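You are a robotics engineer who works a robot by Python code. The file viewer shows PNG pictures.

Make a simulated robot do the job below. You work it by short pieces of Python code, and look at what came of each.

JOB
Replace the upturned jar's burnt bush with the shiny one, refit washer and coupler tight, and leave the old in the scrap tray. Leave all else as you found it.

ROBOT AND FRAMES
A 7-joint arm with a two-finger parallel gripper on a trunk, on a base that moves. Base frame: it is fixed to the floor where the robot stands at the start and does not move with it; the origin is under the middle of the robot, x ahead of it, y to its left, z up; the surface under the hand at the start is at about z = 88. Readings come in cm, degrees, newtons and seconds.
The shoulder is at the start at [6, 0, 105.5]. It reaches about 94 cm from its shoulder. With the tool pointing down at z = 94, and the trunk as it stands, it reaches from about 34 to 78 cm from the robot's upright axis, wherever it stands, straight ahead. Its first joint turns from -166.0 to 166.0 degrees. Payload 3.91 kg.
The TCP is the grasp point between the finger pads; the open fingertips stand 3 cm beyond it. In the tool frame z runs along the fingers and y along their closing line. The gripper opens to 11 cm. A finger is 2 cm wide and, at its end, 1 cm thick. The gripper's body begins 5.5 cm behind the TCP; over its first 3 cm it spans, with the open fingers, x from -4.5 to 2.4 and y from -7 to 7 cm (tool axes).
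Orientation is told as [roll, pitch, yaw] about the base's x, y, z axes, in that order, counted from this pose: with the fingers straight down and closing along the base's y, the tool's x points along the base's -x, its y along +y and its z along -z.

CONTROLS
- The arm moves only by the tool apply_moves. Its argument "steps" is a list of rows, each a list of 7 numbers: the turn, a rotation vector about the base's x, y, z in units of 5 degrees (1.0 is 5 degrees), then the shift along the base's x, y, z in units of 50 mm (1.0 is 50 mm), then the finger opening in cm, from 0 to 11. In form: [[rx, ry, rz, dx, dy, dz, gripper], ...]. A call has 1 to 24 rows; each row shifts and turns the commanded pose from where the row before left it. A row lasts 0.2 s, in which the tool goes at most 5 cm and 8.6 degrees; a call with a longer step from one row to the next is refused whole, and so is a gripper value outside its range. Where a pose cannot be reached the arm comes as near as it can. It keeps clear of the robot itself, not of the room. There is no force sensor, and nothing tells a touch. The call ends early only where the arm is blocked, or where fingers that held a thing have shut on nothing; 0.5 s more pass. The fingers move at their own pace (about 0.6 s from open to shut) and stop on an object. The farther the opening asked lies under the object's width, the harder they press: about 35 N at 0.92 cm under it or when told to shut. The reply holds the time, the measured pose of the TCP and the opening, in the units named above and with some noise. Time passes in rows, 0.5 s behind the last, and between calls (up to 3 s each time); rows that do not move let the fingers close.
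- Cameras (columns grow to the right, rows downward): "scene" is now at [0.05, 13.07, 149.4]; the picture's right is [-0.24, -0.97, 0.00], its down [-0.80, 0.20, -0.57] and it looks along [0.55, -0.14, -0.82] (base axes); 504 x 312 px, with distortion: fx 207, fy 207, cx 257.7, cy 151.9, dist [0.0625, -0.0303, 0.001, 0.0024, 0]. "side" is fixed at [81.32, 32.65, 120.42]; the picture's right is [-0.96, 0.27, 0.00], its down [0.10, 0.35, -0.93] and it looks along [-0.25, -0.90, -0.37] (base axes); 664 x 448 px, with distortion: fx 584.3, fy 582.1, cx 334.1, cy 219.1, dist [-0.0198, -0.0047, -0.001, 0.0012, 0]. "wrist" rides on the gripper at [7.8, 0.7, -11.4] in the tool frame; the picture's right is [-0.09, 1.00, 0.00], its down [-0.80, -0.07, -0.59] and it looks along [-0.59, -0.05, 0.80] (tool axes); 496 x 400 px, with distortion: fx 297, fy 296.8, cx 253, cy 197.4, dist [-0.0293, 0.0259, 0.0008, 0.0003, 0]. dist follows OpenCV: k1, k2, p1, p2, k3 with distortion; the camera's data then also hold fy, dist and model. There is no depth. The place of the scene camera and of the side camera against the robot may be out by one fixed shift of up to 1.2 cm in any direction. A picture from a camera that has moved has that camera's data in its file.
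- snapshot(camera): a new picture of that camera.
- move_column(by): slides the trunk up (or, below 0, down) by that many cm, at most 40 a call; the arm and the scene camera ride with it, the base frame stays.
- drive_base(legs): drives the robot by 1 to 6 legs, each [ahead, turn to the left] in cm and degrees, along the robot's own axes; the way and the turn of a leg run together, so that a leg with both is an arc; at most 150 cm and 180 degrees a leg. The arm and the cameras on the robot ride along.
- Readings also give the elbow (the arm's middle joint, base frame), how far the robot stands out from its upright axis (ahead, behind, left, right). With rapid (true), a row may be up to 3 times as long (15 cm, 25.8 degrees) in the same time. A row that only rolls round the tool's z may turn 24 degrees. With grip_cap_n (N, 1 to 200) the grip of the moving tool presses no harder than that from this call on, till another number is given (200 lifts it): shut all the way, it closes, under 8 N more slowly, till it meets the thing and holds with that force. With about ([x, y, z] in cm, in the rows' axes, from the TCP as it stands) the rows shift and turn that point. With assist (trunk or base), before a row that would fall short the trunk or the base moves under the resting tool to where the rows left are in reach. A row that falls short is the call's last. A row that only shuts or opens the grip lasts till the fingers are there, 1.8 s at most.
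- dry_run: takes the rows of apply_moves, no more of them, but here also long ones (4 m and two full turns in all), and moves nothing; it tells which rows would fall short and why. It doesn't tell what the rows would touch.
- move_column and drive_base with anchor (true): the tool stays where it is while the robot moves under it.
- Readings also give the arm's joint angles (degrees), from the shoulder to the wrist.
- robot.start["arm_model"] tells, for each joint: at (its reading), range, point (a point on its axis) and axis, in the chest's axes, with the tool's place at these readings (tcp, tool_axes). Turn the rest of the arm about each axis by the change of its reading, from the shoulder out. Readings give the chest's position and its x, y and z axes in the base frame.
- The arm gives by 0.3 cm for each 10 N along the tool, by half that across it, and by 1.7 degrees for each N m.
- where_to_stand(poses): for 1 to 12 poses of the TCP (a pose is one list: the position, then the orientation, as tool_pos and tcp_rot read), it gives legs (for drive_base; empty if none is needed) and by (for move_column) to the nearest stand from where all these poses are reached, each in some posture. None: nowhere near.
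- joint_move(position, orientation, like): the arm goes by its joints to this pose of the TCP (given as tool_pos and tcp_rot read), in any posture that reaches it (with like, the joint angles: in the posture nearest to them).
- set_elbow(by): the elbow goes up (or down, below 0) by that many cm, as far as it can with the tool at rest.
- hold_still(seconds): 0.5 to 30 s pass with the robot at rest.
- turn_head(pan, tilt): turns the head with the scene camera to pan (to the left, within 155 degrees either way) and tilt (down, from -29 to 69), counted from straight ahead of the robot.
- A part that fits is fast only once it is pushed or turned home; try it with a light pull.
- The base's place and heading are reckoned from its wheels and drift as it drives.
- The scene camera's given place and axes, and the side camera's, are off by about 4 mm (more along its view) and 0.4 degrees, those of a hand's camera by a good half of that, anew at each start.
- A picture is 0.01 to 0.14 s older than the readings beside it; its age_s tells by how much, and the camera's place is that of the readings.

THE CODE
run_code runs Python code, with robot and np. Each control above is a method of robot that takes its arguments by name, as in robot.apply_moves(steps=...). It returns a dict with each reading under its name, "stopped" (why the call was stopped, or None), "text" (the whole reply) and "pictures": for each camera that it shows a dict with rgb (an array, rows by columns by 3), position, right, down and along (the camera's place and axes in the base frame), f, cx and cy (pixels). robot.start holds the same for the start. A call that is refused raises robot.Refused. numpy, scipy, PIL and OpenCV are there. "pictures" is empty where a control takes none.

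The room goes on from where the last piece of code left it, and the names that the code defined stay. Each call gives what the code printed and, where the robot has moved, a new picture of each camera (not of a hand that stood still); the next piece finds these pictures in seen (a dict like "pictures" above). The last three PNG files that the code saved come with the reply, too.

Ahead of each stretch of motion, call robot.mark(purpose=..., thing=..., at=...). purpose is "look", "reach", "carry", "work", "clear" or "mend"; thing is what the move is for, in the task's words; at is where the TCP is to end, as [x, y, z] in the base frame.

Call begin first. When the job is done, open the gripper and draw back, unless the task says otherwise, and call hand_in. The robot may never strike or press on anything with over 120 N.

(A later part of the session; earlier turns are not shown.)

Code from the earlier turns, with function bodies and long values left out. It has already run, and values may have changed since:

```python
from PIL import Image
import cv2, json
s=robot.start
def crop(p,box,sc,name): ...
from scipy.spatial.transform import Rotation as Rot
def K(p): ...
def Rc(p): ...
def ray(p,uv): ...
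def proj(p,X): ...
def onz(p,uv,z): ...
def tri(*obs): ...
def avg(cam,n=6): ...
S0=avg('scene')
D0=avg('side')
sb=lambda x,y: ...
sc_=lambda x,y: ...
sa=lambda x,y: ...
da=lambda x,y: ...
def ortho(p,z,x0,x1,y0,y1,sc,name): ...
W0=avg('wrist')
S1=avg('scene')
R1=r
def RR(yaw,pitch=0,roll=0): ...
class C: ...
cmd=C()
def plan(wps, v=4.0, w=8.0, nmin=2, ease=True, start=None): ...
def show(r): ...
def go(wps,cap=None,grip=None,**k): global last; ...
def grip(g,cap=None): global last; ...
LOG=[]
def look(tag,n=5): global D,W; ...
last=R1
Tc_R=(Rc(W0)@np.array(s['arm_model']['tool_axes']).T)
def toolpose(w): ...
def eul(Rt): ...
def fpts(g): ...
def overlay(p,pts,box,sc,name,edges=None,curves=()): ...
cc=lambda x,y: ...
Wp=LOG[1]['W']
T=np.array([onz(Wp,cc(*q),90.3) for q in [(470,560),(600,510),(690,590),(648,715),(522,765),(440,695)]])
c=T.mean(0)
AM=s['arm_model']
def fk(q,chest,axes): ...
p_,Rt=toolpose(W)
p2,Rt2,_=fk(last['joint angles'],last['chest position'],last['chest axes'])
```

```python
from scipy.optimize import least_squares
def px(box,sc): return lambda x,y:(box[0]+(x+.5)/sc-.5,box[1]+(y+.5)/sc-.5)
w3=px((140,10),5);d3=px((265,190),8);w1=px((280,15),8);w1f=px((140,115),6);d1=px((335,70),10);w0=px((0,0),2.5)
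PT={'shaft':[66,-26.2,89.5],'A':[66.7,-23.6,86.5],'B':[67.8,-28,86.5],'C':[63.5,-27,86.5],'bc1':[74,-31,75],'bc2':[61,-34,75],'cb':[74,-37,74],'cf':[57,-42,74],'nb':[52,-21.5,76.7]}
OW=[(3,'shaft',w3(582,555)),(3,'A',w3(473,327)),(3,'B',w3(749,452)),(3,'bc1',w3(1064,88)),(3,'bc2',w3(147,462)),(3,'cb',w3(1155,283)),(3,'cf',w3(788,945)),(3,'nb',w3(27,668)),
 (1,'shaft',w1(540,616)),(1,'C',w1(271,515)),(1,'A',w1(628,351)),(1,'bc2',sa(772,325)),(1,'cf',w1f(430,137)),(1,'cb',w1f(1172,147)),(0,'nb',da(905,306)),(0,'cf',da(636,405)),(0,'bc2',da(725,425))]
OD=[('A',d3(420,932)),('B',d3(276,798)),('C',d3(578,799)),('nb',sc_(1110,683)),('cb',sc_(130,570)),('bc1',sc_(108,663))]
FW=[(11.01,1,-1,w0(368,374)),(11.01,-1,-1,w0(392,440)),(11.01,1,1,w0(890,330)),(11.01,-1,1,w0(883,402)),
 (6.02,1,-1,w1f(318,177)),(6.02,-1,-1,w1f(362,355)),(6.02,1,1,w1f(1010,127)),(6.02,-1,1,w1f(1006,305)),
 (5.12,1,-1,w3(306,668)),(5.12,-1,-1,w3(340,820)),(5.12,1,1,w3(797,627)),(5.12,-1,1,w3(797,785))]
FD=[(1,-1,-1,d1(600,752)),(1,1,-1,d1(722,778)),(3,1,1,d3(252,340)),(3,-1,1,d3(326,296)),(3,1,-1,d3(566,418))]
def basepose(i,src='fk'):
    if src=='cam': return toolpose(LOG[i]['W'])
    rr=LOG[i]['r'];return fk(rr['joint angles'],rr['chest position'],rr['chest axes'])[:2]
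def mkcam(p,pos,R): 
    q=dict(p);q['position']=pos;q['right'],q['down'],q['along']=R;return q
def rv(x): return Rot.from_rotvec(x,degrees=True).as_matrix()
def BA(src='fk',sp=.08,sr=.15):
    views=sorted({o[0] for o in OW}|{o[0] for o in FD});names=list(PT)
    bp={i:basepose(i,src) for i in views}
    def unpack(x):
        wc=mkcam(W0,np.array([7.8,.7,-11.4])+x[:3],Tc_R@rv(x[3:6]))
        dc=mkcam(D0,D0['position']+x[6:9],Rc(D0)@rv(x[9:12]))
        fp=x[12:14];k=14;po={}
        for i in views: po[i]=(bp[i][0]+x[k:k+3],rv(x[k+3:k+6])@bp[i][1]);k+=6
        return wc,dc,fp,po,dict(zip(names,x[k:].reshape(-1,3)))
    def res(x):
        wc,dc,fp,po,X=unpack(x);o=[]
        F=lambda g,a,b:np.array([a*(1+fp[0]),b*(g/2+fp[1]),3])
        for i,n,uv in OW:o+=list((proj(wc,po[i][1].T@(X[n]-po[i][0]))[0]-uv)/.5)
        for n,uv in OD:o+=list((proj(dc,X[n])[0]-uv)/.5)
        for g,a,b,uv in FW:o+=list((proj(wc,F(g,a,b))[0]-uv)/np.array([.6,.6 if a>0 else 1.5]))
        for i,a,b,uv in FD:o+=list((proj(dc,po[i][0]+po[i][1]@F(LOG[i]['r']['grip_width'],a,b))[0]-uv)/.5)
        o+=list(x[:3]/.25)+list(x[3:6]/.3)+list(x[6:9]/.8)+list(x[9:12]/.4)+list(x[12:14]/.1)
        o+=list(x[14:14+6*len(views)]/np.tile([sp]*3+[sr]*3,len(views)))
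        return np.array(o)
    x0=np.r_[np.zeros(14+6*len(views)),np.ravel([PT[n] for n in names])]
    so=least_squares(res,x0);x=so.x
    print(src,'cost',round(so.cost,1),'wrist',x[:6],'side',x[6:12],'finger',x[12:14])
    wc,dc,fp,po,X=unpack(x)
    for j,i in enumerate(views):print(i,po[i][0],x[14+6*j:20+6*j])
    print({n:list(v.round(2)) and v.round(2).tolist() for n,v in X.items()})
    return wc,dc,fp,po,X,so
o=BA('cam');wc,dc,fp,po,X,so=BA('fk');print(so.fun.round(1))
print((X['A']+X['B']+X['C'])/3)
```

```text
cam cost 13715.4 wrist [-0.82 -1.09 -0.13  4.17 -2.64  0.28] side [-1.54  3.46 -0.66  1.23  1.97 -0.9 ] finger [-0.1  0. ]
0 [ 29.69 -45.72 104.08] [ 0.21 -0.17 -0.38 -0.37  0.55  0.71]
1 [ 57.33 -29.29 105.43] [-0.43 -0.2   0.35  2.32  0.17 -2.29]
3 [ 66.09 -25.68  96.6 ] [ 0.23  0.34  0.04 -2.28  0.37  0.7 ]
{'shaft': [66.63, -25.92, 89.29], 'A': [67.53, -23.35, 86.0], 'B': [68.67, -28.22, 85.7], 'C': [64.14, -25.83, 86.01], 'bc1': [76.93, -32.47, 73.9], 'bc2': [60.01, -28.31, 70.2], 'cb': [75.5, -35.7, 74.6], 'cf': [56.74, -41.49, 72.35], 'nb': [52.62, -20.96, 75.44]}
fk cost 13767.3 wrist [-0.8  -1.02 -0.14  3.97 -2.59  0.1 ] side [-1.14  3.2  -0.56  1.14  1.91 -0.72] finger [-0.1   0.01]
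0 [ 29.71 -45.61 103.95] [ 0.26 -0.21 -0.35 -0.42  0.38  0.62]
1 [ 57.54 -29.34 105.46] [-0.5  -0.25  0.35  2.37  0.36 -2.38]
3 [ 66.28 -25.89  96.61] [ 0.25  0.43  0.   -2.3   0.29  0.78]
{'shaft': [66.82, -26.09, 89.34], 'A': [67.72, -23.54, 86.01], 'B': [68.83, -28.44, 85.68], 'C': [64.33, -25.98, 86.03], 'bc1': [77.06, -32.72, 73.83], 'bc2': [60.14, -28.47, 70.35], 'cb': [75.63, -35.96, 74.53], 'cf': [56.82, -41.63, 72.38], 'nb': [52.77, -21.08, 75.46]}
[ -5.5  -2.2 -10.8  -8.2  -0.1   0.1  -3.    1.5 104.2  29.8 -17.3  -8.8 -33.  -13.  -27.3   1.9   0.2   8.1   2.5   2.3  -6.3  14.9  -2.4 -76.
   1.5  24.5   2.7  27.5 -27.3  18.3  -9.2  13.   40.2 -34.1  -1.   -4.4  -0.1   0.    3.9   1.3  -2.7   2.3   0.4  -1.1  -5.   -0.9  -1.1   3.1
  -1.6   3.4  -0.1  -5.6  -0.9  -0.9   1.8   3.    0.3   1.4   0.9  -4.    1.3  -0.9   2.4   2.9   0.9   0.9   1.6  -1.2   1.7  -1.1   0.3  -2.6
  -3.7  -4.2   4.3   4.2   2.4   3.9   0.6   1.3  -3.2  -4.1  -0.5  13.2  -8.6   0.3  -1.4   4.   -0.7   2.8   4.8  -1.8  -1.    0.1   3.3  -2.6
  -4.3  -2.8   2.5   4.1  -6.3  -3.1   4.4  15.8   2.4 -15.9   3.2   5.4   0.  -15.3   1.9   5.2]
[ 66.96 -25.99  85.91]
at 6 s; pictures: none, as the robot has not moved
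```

```python
OW=[o for o in OW if not(o[0]==3 and o[1]=='bc2')]
o=BA('cam');wc,dc,fp,po,X,so=BA('fk');print(so.fun.round(1))
print((X['A']+X['B']+X['C'])/3)
```

```text
cam cost 19.6 wrist [ 0.   -0.02  0.07  0.29  0.25  0.17] side [-0.78 -0.08 -0.87 -0.19 -0.07 -0.26] finger [-0.07  0.04]
0 [ 29.45 -45.51 104.44] [-0.03  0.03 -0.02  0.08  0.09  0.02]
1 [ 57.76 -28.98 105.05] [-0.    0.1  -0.02  0.01 -0.13  0.05]
3 [ 65.89 -26.15  96.62] [ 0.04 -0.13  0.06 -0.05  0.11  0.03]
{'shaft': [66.13, -26.38, 88.93], 'A': [66.82, -23.84, 85.71], 'B': [68.0, -28.13, 85.81], 'C': [63.63, -27.04, 85.73], 'bc1': [75.21, -31.59, 74.28], 'bc2': [60.9, -35.38, 74.52], 'cb': [74.07, -36.03, 74.1], 'cf': [56.11, -42.4, 74.08], 'nb': [51.9, -21.36, 76.33]}
fk cost 15.4 wrist [-0.    0.04  0.07  0.14  0.22 -0.02] side [-0.38 -0.31 -0.83 -0.23 -0.11 -0.08] finger [-0.07  0.04]
0 [ 29.47 -45.42 104.32] [ 0.02 -0.02  0.02  0.02 -0.07 -0.1 ]
1 [ 57.96 -29.05 105.08] [-0.08  0.04 -0.03  0.07  0.04 -0.03]
3 [ 66.09 -26.34  96.63] [ 0.06 -0.02  0.02 -0.06  0.01  0.09]
{'shaft': [66.33, -26.54, 88.98], 'A': [67.02, -24.0, 85.73], 'B': [68.17, -28.31, 85.8], 'C': [63.82, -27.17, 85.76], 'bc1': [75.36, -31.79, 74.27], 'bc2': [61.04, -35.54, 74.48], 'cb': [74.2, -36.23, 74.09], 'cf': [56.2, -42.52, 74.06], 'nb': [52.08, -21.47, 76.34]}
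[ 0.1  0.1 -0.1 -0.2  0.2 -0.2 -0.   0.   0.  -0.6  0.   0.6  0.2  0.6  0.  -0.1 -0.  -0.   0.2  0.5 -0.2 -1.   0.8  0.4 -0.8 -0.2  0.3  0.3  0.3
 -0.9 -0.7  1.   0.7  0.1  0.4 -0.1 -0.  -0.  -0.1  0.6 -0.1 -0.5 -0.  -0.   0.3 -1.4  0.3  1.1  0.6 -1.  -1.1  1.1  0.2  0.8 -0.7  0.1 -0.2 -1.3
 -0.1  0.1  0.4  1.1 -0.5 -0.2  0.3  1.1  0.1 -0.3  0.3 -0.4 -1.1  0.3  0.1  0.1 -0.5  0.3  0.4 -0.4 -0.   0.2  0.3  0.5  0.7 -0.1 -0.5 -0.4 -1.
 -0.6 -0.3 -0.2 -0.7  0.4  0.3 -0.2  0.3  0.2 -0.5 -0.7 -1.   0.5 -0.4  0.4  0.3 -0.2  0.8 -0.3  0.2 -0.4  0.1  0.6]
[ 66.34 -26.5   85.76]
at 6 s; pictures: none, as the robot has not moved
```

```python
AX=np.array([66.34,-26.52])
def circ(c,r_,z,a0=0,a1=360,n=90):
    a=np.radians(np.linspace(a0,a1,n));return np.c_[c[0]+r_*np.cos(a),c[1]+r_*np.sin(a),np.full(n,z)]
def Dc(i=-1): q=dict(dc);q['rgb']=LOG[i]['D']['rgb'];return q
def Wc(i=-1,pose=None):
    i=i%len(LOG)
    p_,Rt=pose if pose is not None else (po[i] if i in po else basepose(i))
    return mkcam(LOG[i]['W'],p_+Rt@wc['position'],Rc(wc)@Rt.T)
def zfront(uv,r_,c=None):
    c=AX if c is None else c
    o,d=ray(dc,uv);h=np.linalg.norm(c-o[:2])-r_;return o[2]+d[2]*h/np.linalg.norm(d[:2])
e=px((280,245),14)
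dist=np.dot(np.r_[AX,88.5]-dc['position'],dc['along']);k=dist/584.3/14
print('dia coupler',(745-307)*k,'washer',(692-362)*k,'housing',(688-378)*k,'bush',(655-402)*k)
for n,y,r_ in [('housing bottom',785,1.2),('housing top',675,1.2),('bush vis bottom',655,1.0),('washer bottom',603,1.25),('washer top',562,1.25),('disc bottom',525,1.7),('disc top',450,1.7),('tooth top side',245,0)]:
    print(n,round(zfront(e(528,y),r_),2))
cs=[circ(AX,1.7,88.35,-14,166),circ(AX,1.7,89.0,-14,166),circ(AX,1.25,87.4,-14,166),circ(AX,1.2,86.7,-14,166),circ(AX,1.2,85.7,-14,166),circ(AX,4.5,86.1),circ(AX,4.0,86.1)]
overlay(Dc(3),None,(270,245,370,325),12,'a.png',curves=cs);
overlay(Wc(3),None,(180,25,335,170),7,'b.png',curves=[circ(AX,1.7,89),circ(AX,.3,89),circ(AX,4.5,86.1),circ(AX,4,86.1)]);
```

```text
dia coupler 3.6315667153066755 washer 2.7361119087927004 housing 2.570286944623446 bush 2.0976857967410703
housing bottom 85.65
housing top 86.69
bush vis bottom 86.76
washer bottom 87.39
washer top 87.77
disc bottom 88.35
disc top 89.03
tooth top side 90.05
at 6 s; pictures: a.png, b.png
```

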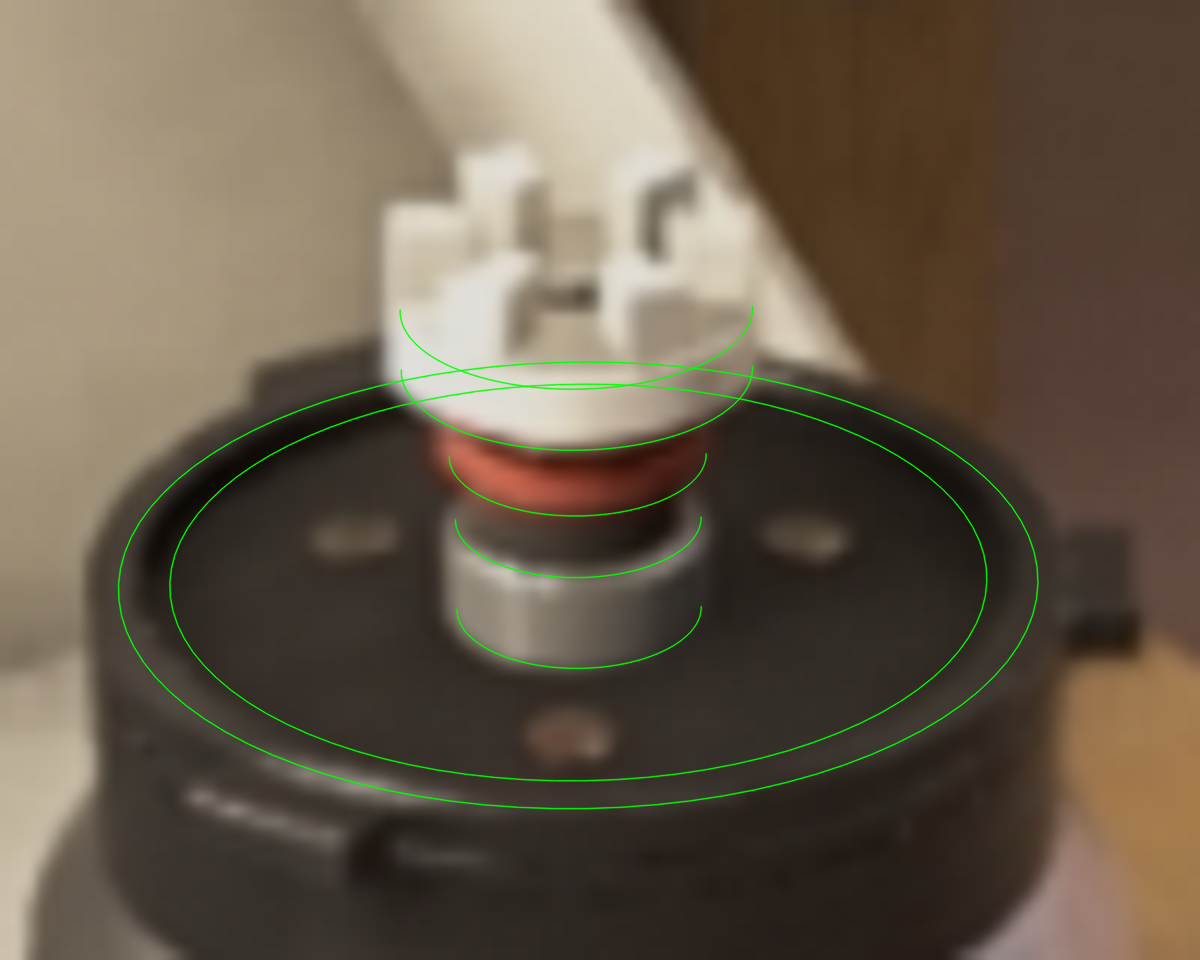

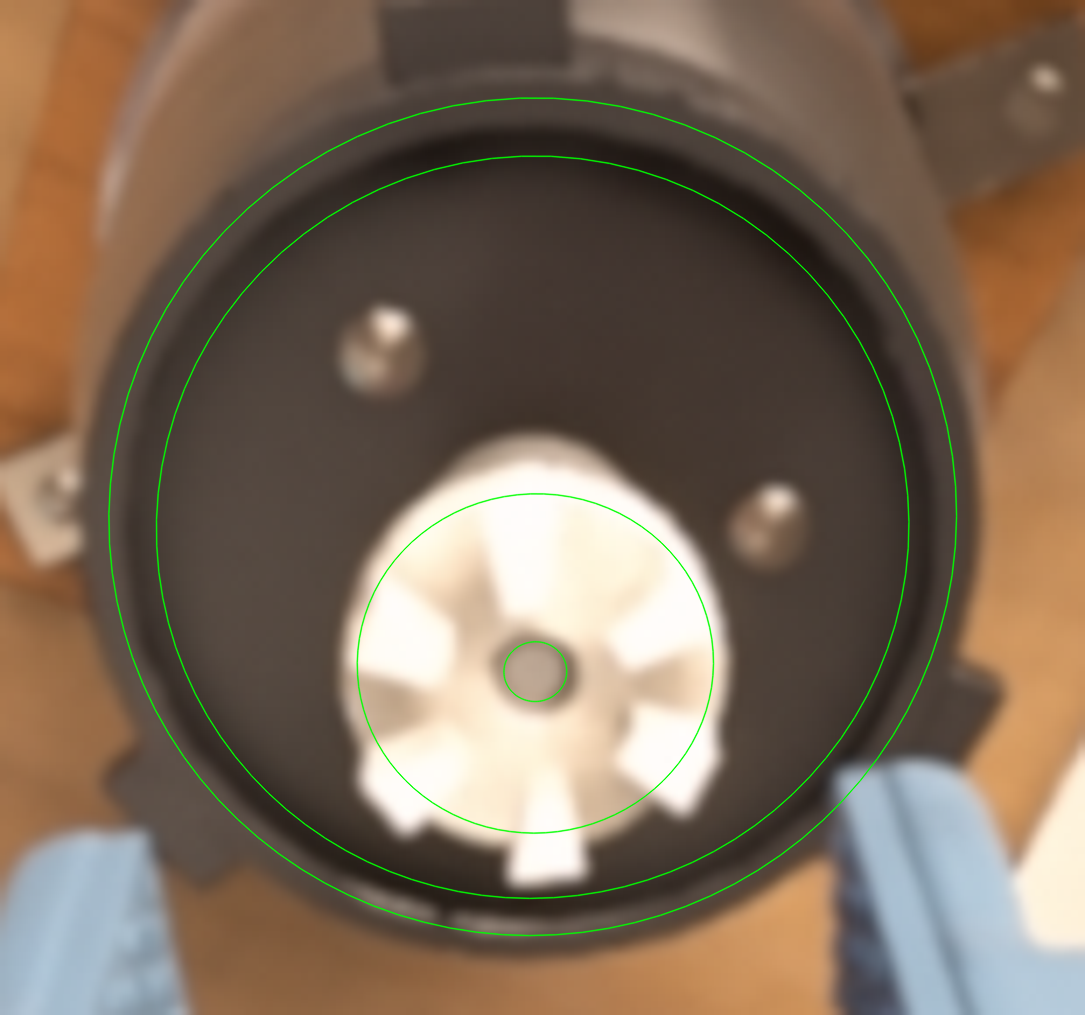

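```python
cmd.p=np.array([66.08,-26.33,96.62]);AX=np.array([66.36,-26.52])
def rep():
    p2,Rt2=basepose(-1);p_,Rt=toolpose(W);print('fk',p2,eul(Rt2),'cam',p_,eul(Rt))
go([[*AX,91.2,-166,0,5]],v=2,w=8.4)
look('at coupler');rep()
def tcirc(r_,z,off=(0,0),i=-1):
    p_,Rt=basepose(i);return p_+circ(off,r_,z)@Rt.T
overlay(Wc(),None,(160,50,350,230),6,'a.png',curves=[tcirc(1.8,2.0),tcirc(.3,2.2)])
p_,Rt=basepose(-1)
overlay(Dc(),p_+fpts(5)@Rt.T,(265,225,375,330),9,'b.png');
```

```text
{'stopped': None, 'time': 7.8, 'tool_pos': [66.38, -26.44, 91.19], 'tcp_rot': [0.2, 0.2, -166.1], 'grip_width': 5.12, 'joint angles': [-14.4, 35.1, -36.6, 111.1, 30.0, 43.4, 112.0], 'elbow': [49.11, -5.93, 134.7], 'chest position': [19.0, -2.33, 105.44]} cmd [ 66.36 -26.52  91.2 ] [-166.    0.] 5.0
4 at coupler cam [ 73.91 -25.   102.76]
fk [ 66.31 -26.4   91.18] [   0.08    0.13 -166.03] cam [ 66.12 -25.93  91.32] [   0.05    0.21 -165.94]
at 8 s; pictures: scene, wrist, side, a.png, b.png
```

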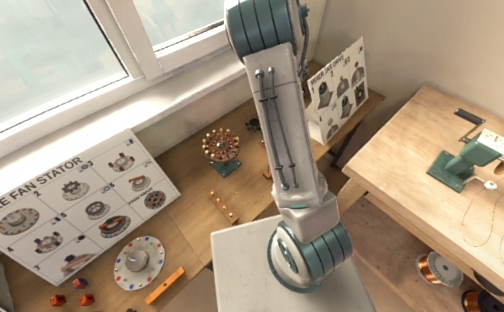

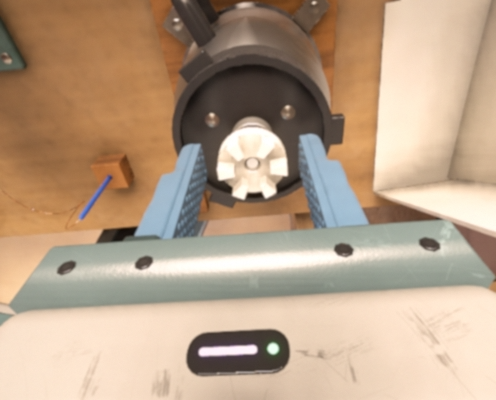

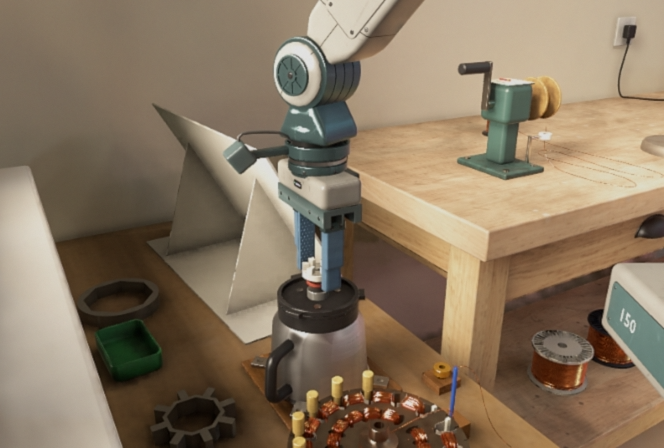

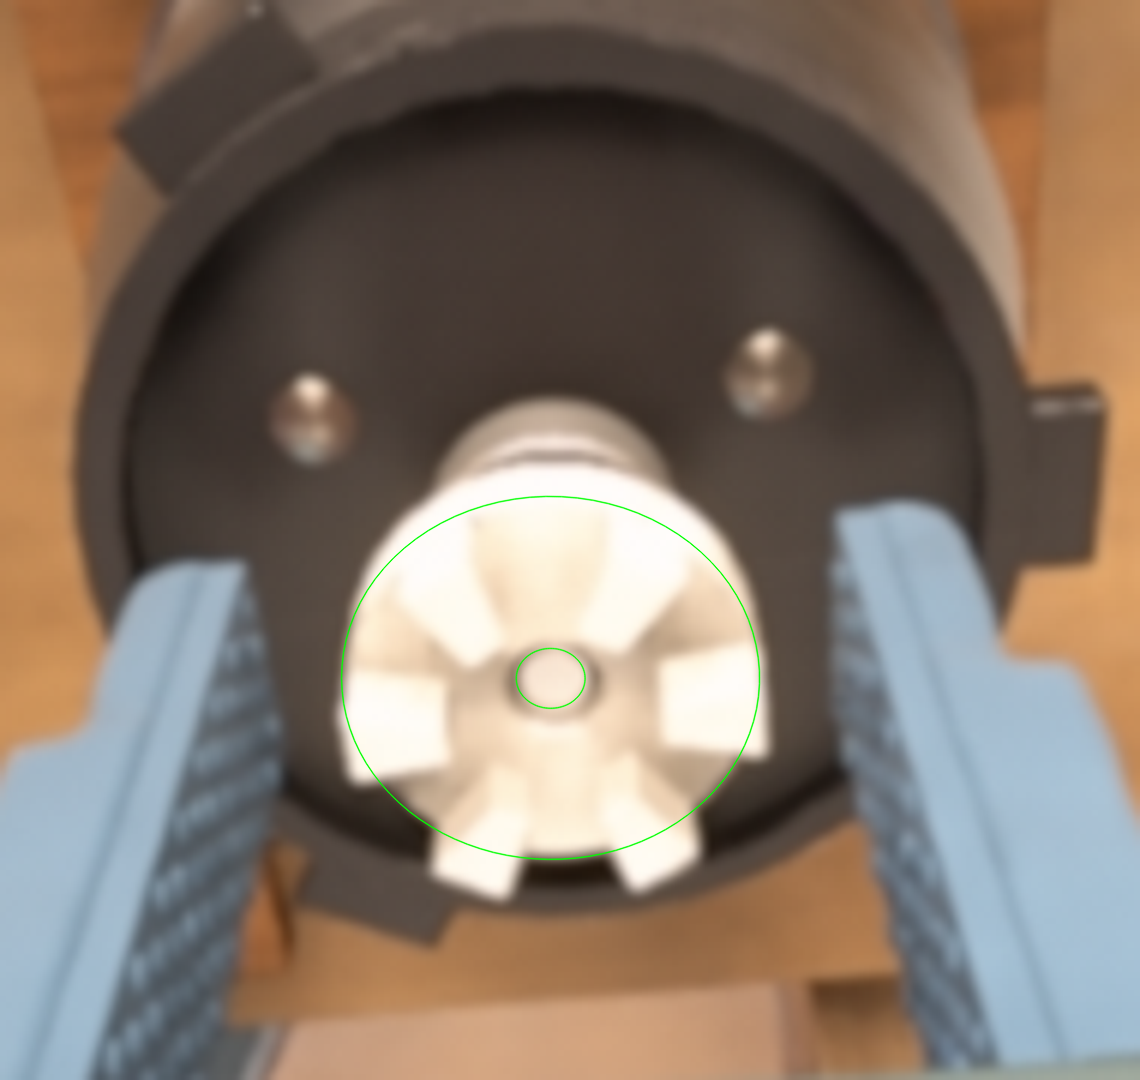

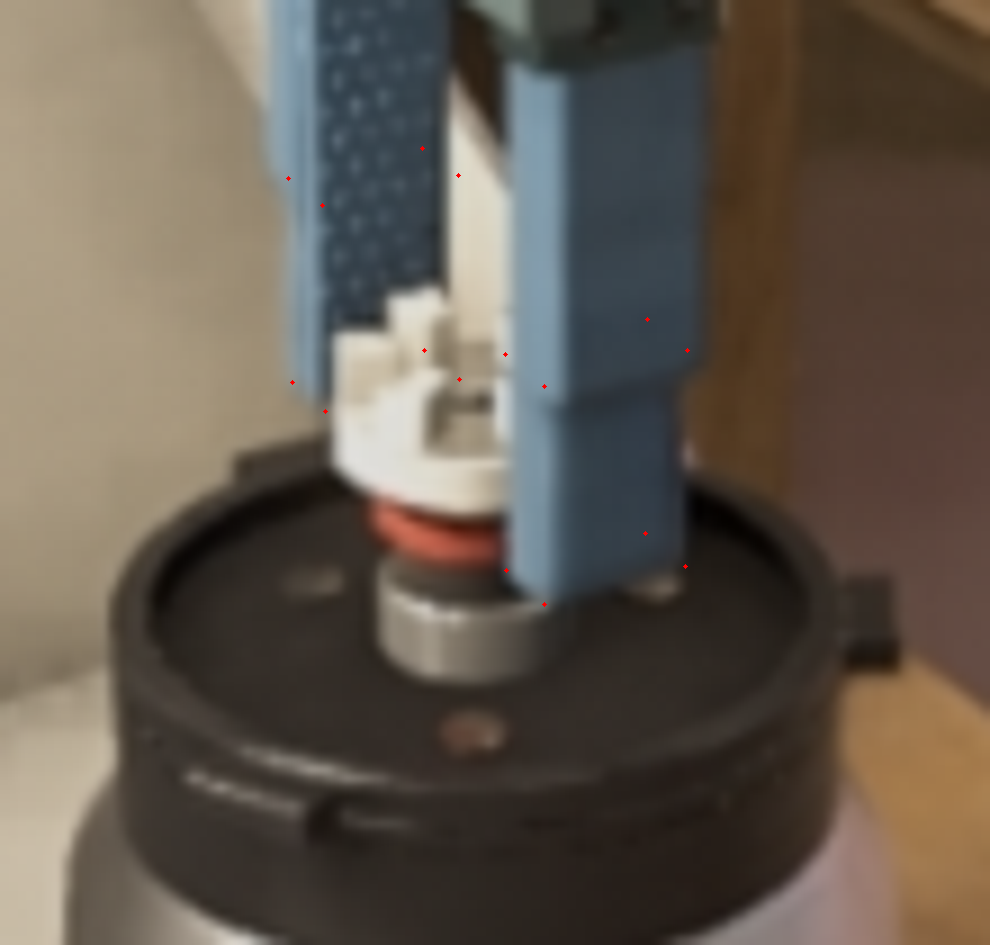

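```python
robot.mark(purpose='work',thing='coupler',at=[66.36,-26.52,91.3])
grip(0)
look('coupler gripped');rep()
go([[*AX,91.22,-121,0,0]],v=2,w=15)
look('turn45');rep()
def pair(i,j,name='a.png',box=(170,80,340,220),sc=4.5,dbox=(275,240,365,320),dsc=8.5):
    a=np.hstack([overlay(Wc(k),None,box,sc,None) for k in (i,j)]);b=np.hstack([overlay(Dc(k),None,dbox,dsc,None) for k in (i,j)])
    w_=min(a.shape[1],b.shape[1]);Image.fromarray(np.vstack([a[:,:w_],b[:,:w_]])).save(name)
pair(-2,-1)
```

```text
{'stopped': None, 'time': 8.7, 'tool_pos': [66.42, -26.49, 91.18], 'tcp_rot': [0.1, -0.1, -166.1], 'grip_width': 3.48, 'joint angles': [-14.5, 35.3, -36.8, 110.8, 29.8, 43.7, 112.2], 'elbow': [49.28, -6.0, 134.31], 'chest position': [19.01, -2.33, 105.44]} cmd [ 66.36 -26.52  91.2 ] [-166.    0.] 0
5 coupler gripped cam [ 74.06 -25.06 102.77]
fk [ 66.35 -26.5   91.19] [   0.11   -0.14 -166.05] cam [ 66.22 -25.99  91.36] [   0.11   -0.04 -166.12]
{'stopped': None, 'time': 10.1, 'tool_pos': [66.42, -26.49, 91.2], 'tcp_rot': [0.1, -0.2, -120.9], 'grip_width': 3.48, 'joint angles': [-6.3, 32.4, -25.8, 110.9, 20.6, 41.0, 74.8], 'elbow': [47.96, -8.57, 135.82], 'chest position': [19.0, -2.35, 105.44]} cmd [ 66.36 -26.52  91.22] [-121.    0.] 0.0
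6 turn45 cam [ 70.93 -19.78 102.63]
fk [ 66.39 -26.5   91.23] [   0.22   -0.14 -120.93] cam [ 66.08 -26.01  91.22] [   0.17   -0.03 -120.88]
at 10 s; pictures: scene, wrist, side, a.png
```

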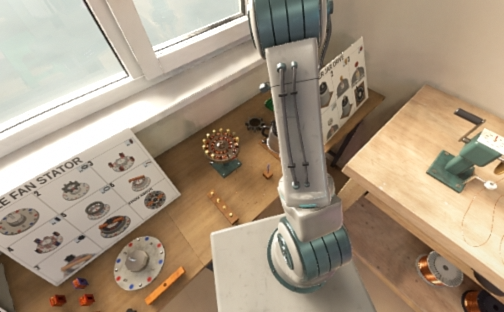

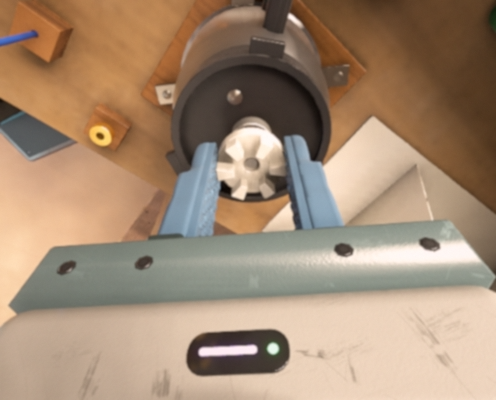

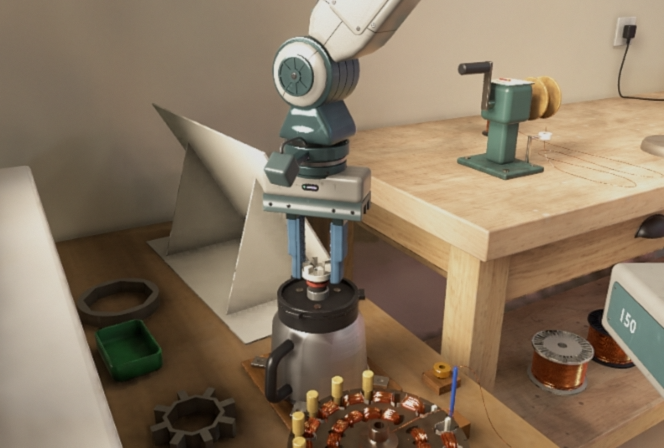

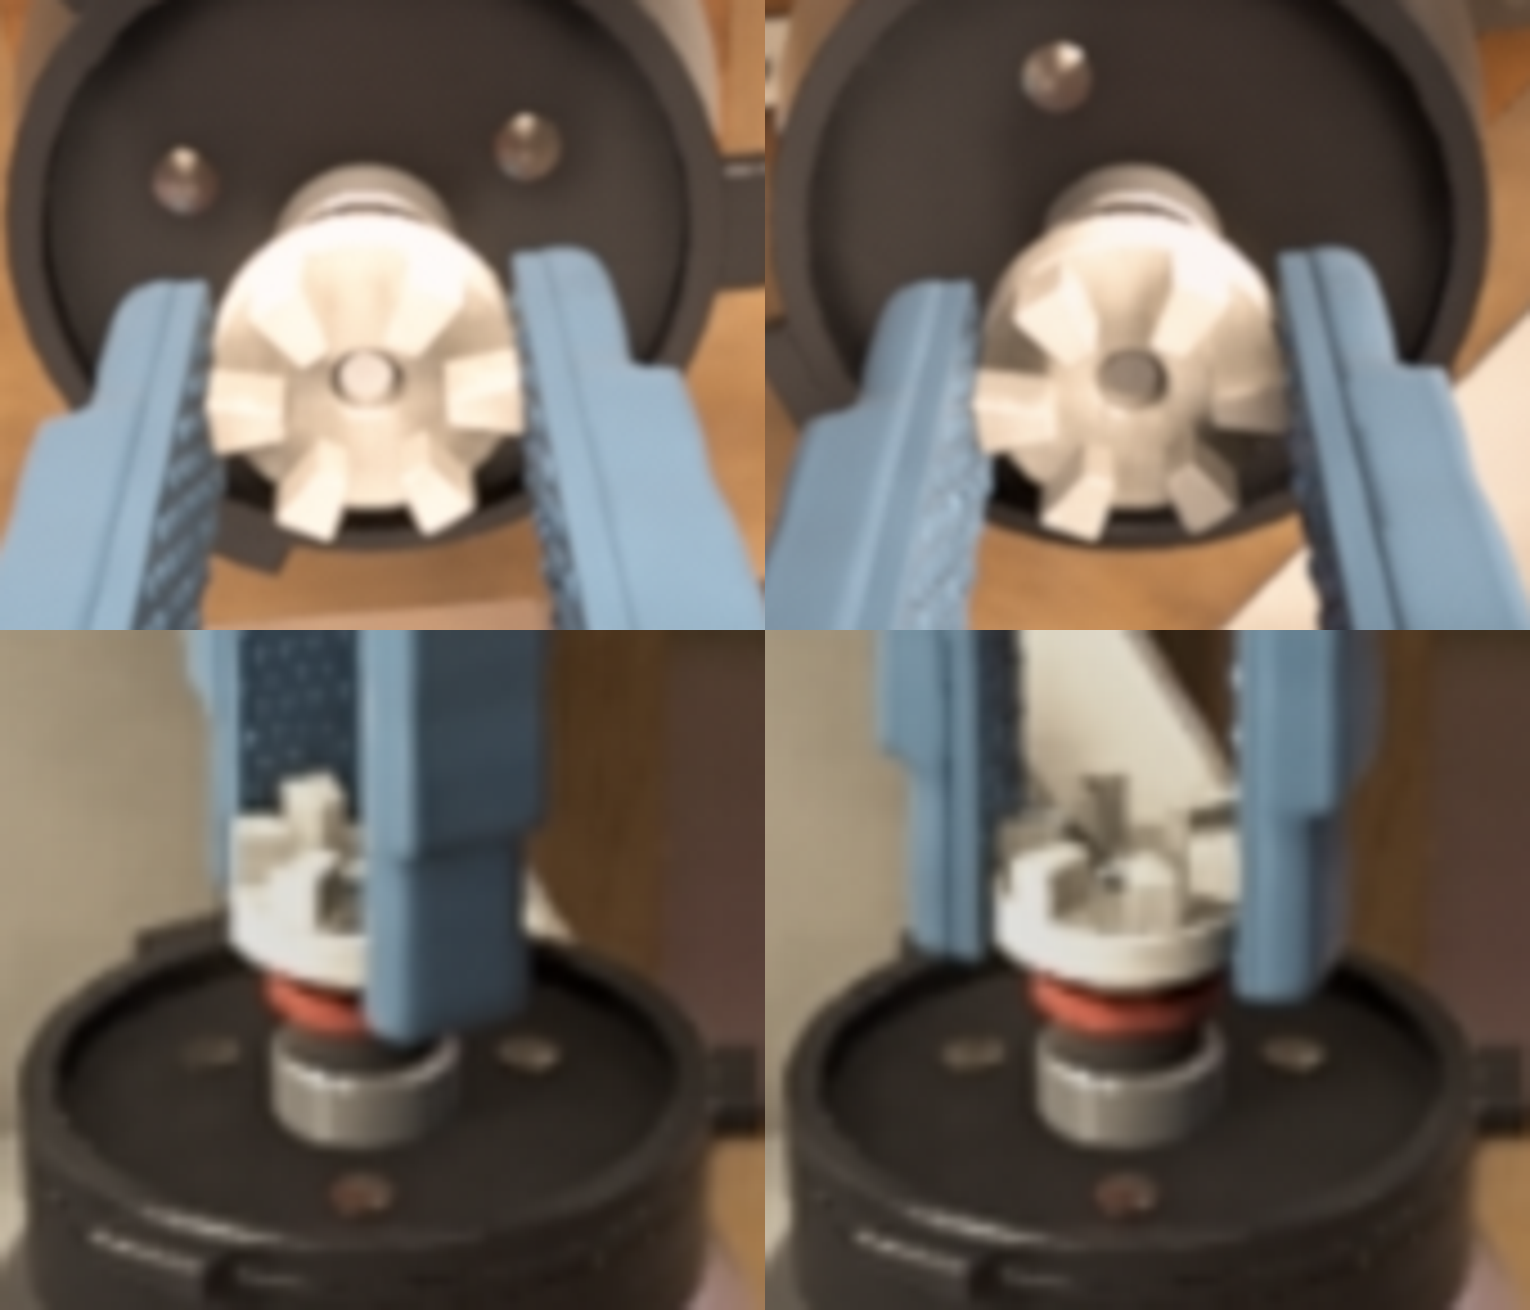

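```python
go([[*AX,91.42,59,0,0]],v=2,w=22)
look('turn225');rep()
pair(-2,-1)
```

```text
{'stopped': None, 'time': 12.4, 'tool_pos': [66.48, -26.36, 91.28], 'tcp_rot': [0.2, 0.2, 59.3], 'grip_width': 3.48, 'joint angles': [29.0, 31.2, 18.8, 110.7, -15.1, 40.6, -75.0], 'elbow': [42.04, -18.62, 136.01], 'chest position': [19.02, -2.34, 105.44]} cmd [ 66.36 -26.52  91.42] [59.  0.] 0.0
7 turn225 cam [ 61.83 -32.64 102.64]
fk [ 66.38 -26.46  91.33] [ 0.13  0.17 59.4 ] cam [ 66.62 -26.43  91.19] [ 0.2   0.23 59.38]
at 12 s; pictures: scene, wrist, side, a.png
```

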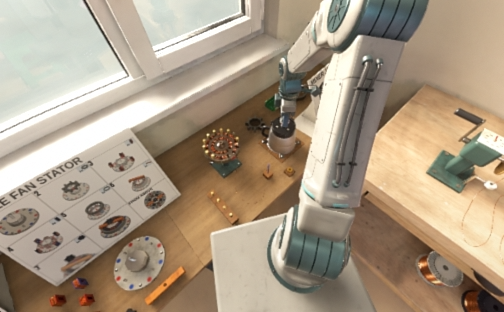

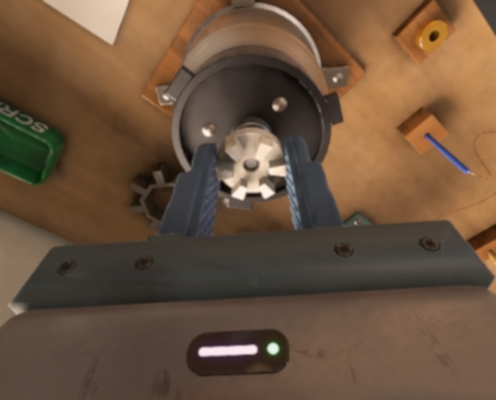

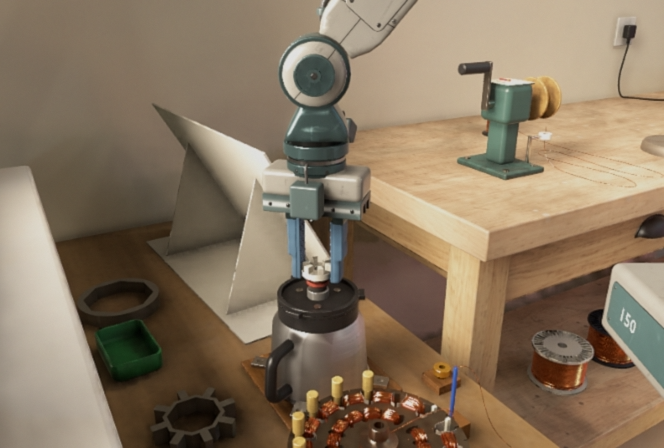

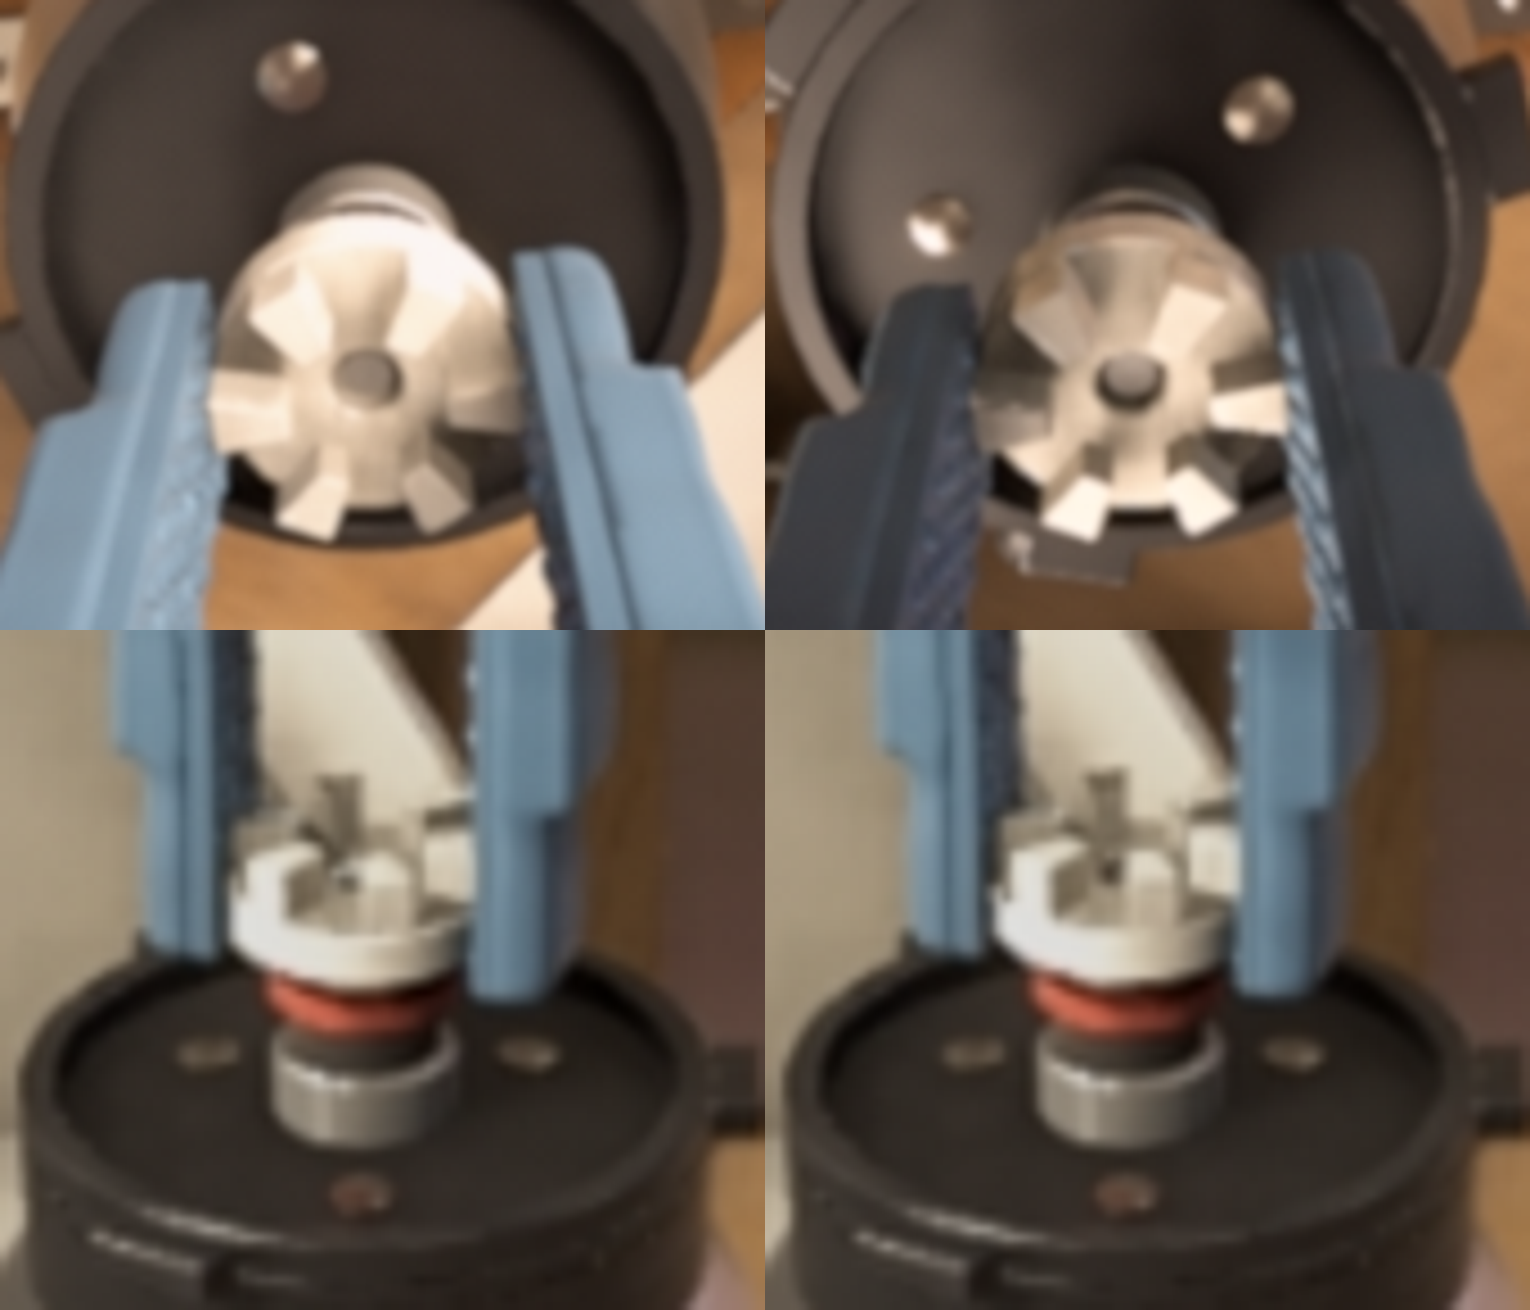

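```python
def shift(a,b,box):
    x0,y0,x1,y1=box
    A=cv2.cvtColor(a['rgb'],cv2.COLOR_RGB2GRAY).astype(np.float32);B=cv2.cvtColor(b['rgb'],cv2.COLOR_RGB2GRAY).astype(np.float32)
    t=A[y0:y1,x0:x1];m=cv2.matchTemplate(B[y0-8:y1+8,x0-8:x1+8],t,cv2.TM_CCOEFF_NORMED);_,_,_,l=cv2.minMaxLoc(m)
    M=np.array([[1,0,x0+l[0]-8],[0,1,y0+l[1]-8]],np.float32)
    cc_,M=cv2.findTransformECC(t,B,M,cv2.MOTION_TRANSLATION,(3,100,1e-5),None,1)
    return (M[:,2]-[x0,y0]).round(2),round(cc_,3)
print('coupler',shift(LOG[6]['D'],LOG[7]['D'],(305,260,328,281)),'finger',shift(LOG[6]['D'],LOG[7]['D'],(331,255,343,286)),'jar',shift(LOG[6]['D'],LOG[7]['D'],(280,290,360,335)))
p_,Rt=basepose(4)
for uv in [(243,172),(223,152),(232,168)]:
    o,d=ray(dc,uv);o=Rt.T@(o-p_);d=Rt.T@d
    print([ (o+d*(y-o[1])/d[1]).round(1) for y in (-0.8,2.2)])
S1c=mkcam(S1,S1['position']+[-.55,-.6,-1.1],Rc(S1))
print('card',tri((S1c,sa(921,243)),(dc,(263.5,152))),'coupler',tri((S1c,sa(853,358)),(dc,sc_(487,185))))
print(last['text'])
crop(LOG[4]['D'],(200,100,380,240),6,'a.png')
```

```text
coupler (array([ 0.05, -0.52]), 0.974) finger (array([-0.02, -0.52]), 0.997) jar (array([0., 0.]), 1.0)
[array([  8.8,  -0.8, -11.3]), array([  7.7,   2.2, -10.3])]
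[array([ 10.7,  -0.8, -13.6]), array([  9.7,   2.2, -12.7])]
[array([  9.9,  -0.8, -11.8]), array([  8.8,   2.2, -10.9])]
card (array([ 70.39, -36.82, 100.6 ]), [0.15, 0.15]) coupler (array([ 66.48, -26.01,  89.66]), [0.09, 0.09])
time: 12.4
tool_pos: [66.48, -26.36, 91.28]
tcp_rot: [0.2, 0.2, 59.3]
grip_width: 3.48
joint angles: [29.0, 31.2, 18.8, 110.7, -15.1, 40.6, -75.0]
elbow: [42.04, -18.62, 136.01]
joints allow a turn about the tool's z of: [310.0, -140.0]
trunk travel left (down, up): [-50.0, 11.0]
robot x, y, heading: [19.24, -2.43, -14.4]
stands out: [58.0, 25.2, 25.8, 25.8]
chest position: [19.02, -2.34, 105.44]
chest axes: [[0.9685, -0.2492, -0.0001], [0.2492, 0.9685, -0.0001], [0.0001, 0.0, 1.0]]
head pan, tilt: [-14.1, 55.3]
at 12 s; pictures: a.png
```

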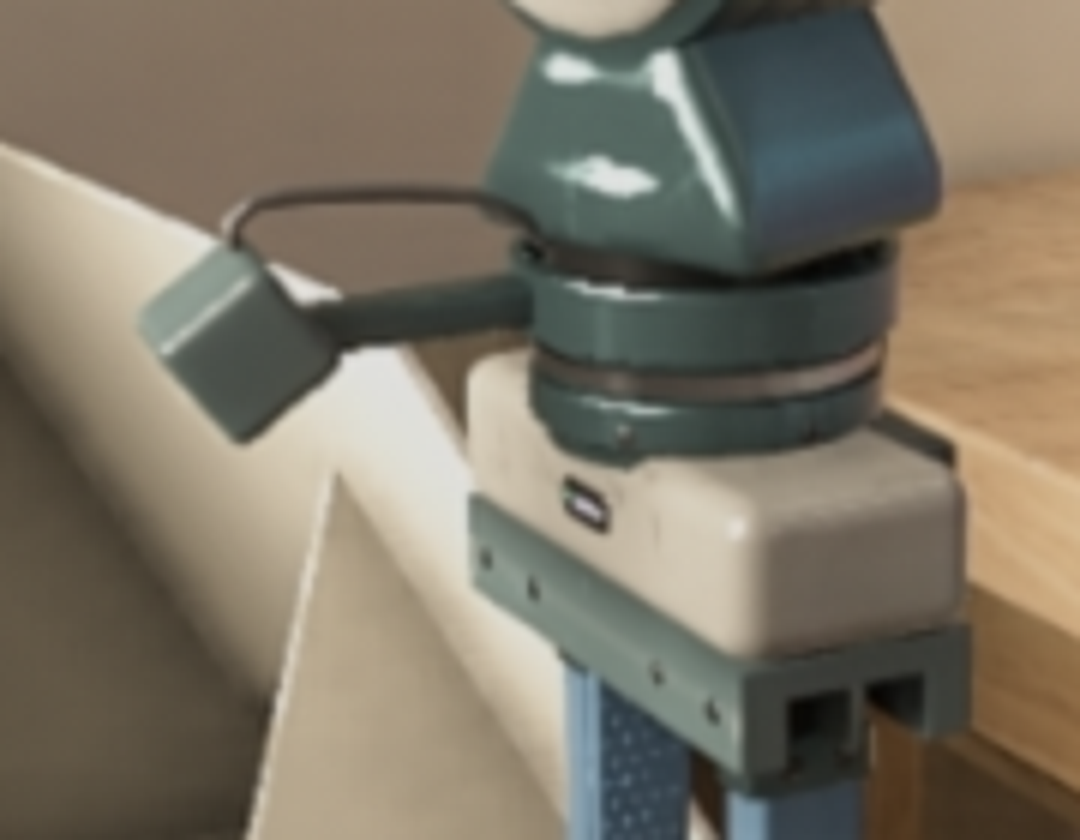

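```python
rows,Q=plan([[*AX,91.62,179,0,0]],v=2,w=22)
t=robot.dry_run(steps=rows)['text'];print(t)
if 'every row' in t:
    go([[*AX,91.62,179,0,0]],v=2,w=22)
    look('turn345');rep();print(last['text'])
    pair(5,-1)
```

```text
every row is in reach
{'stopped': None, 'time': 14.1, 'tool_pos': [66.47, -26.36, 91.33], 'tcp_rot': [0.2, -0.1, 179.3], 'grip_width': 3.48, 'joint angles': [54.6, 42.6, 54.3, 110.8, -45.4, 51.0, -170.0], 'elbow': [37.58, -28.45, 131.84], 'chest position': [19.03, -2.35, 105.4]} cmd [ 66.36 -26.52  91.62] [179.   0.] 0.0
8 turn345 cam [ 74.21 -27.11 102.79]
fk [ 66.38 -26.5   91.37] [  0.25  -0.07 179.18] cam [ 66.37 -26.06  91.39] [  0.19  -0.11 179.33]
time: 14.1
tool_pos: [66.47, -26.36, 91.33]
tcp_rot: [0.2, -0.1, 179.3]
grip_width: 3.48
joint angles: [54.6, 42.6, 54.3, 110.8, -45.4, 51.0, -170.0]
elbow: [37.58, -28.45, 131.84]
joints allow a turn about the tool's z of: [360.0, -20.0]
trunk travel left (down, up): [-50.0, 11.0]
robot x, y, heading: [19.24, -2.43, -14.4]
stands out: [62.1, 25.2, 25.8, 28.4]
chest position: [19.03, -2.35, 105.4]
chest axes: [[0.9685, -0.2491, -0.0002], [0.2491, 0.9685, 0.0], [0.0002, -0.0001, 1.0]]
head pan, tilt: [-14.1, 55.3]
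at 14 s; pictures: scene, wrist, side, a.png
```

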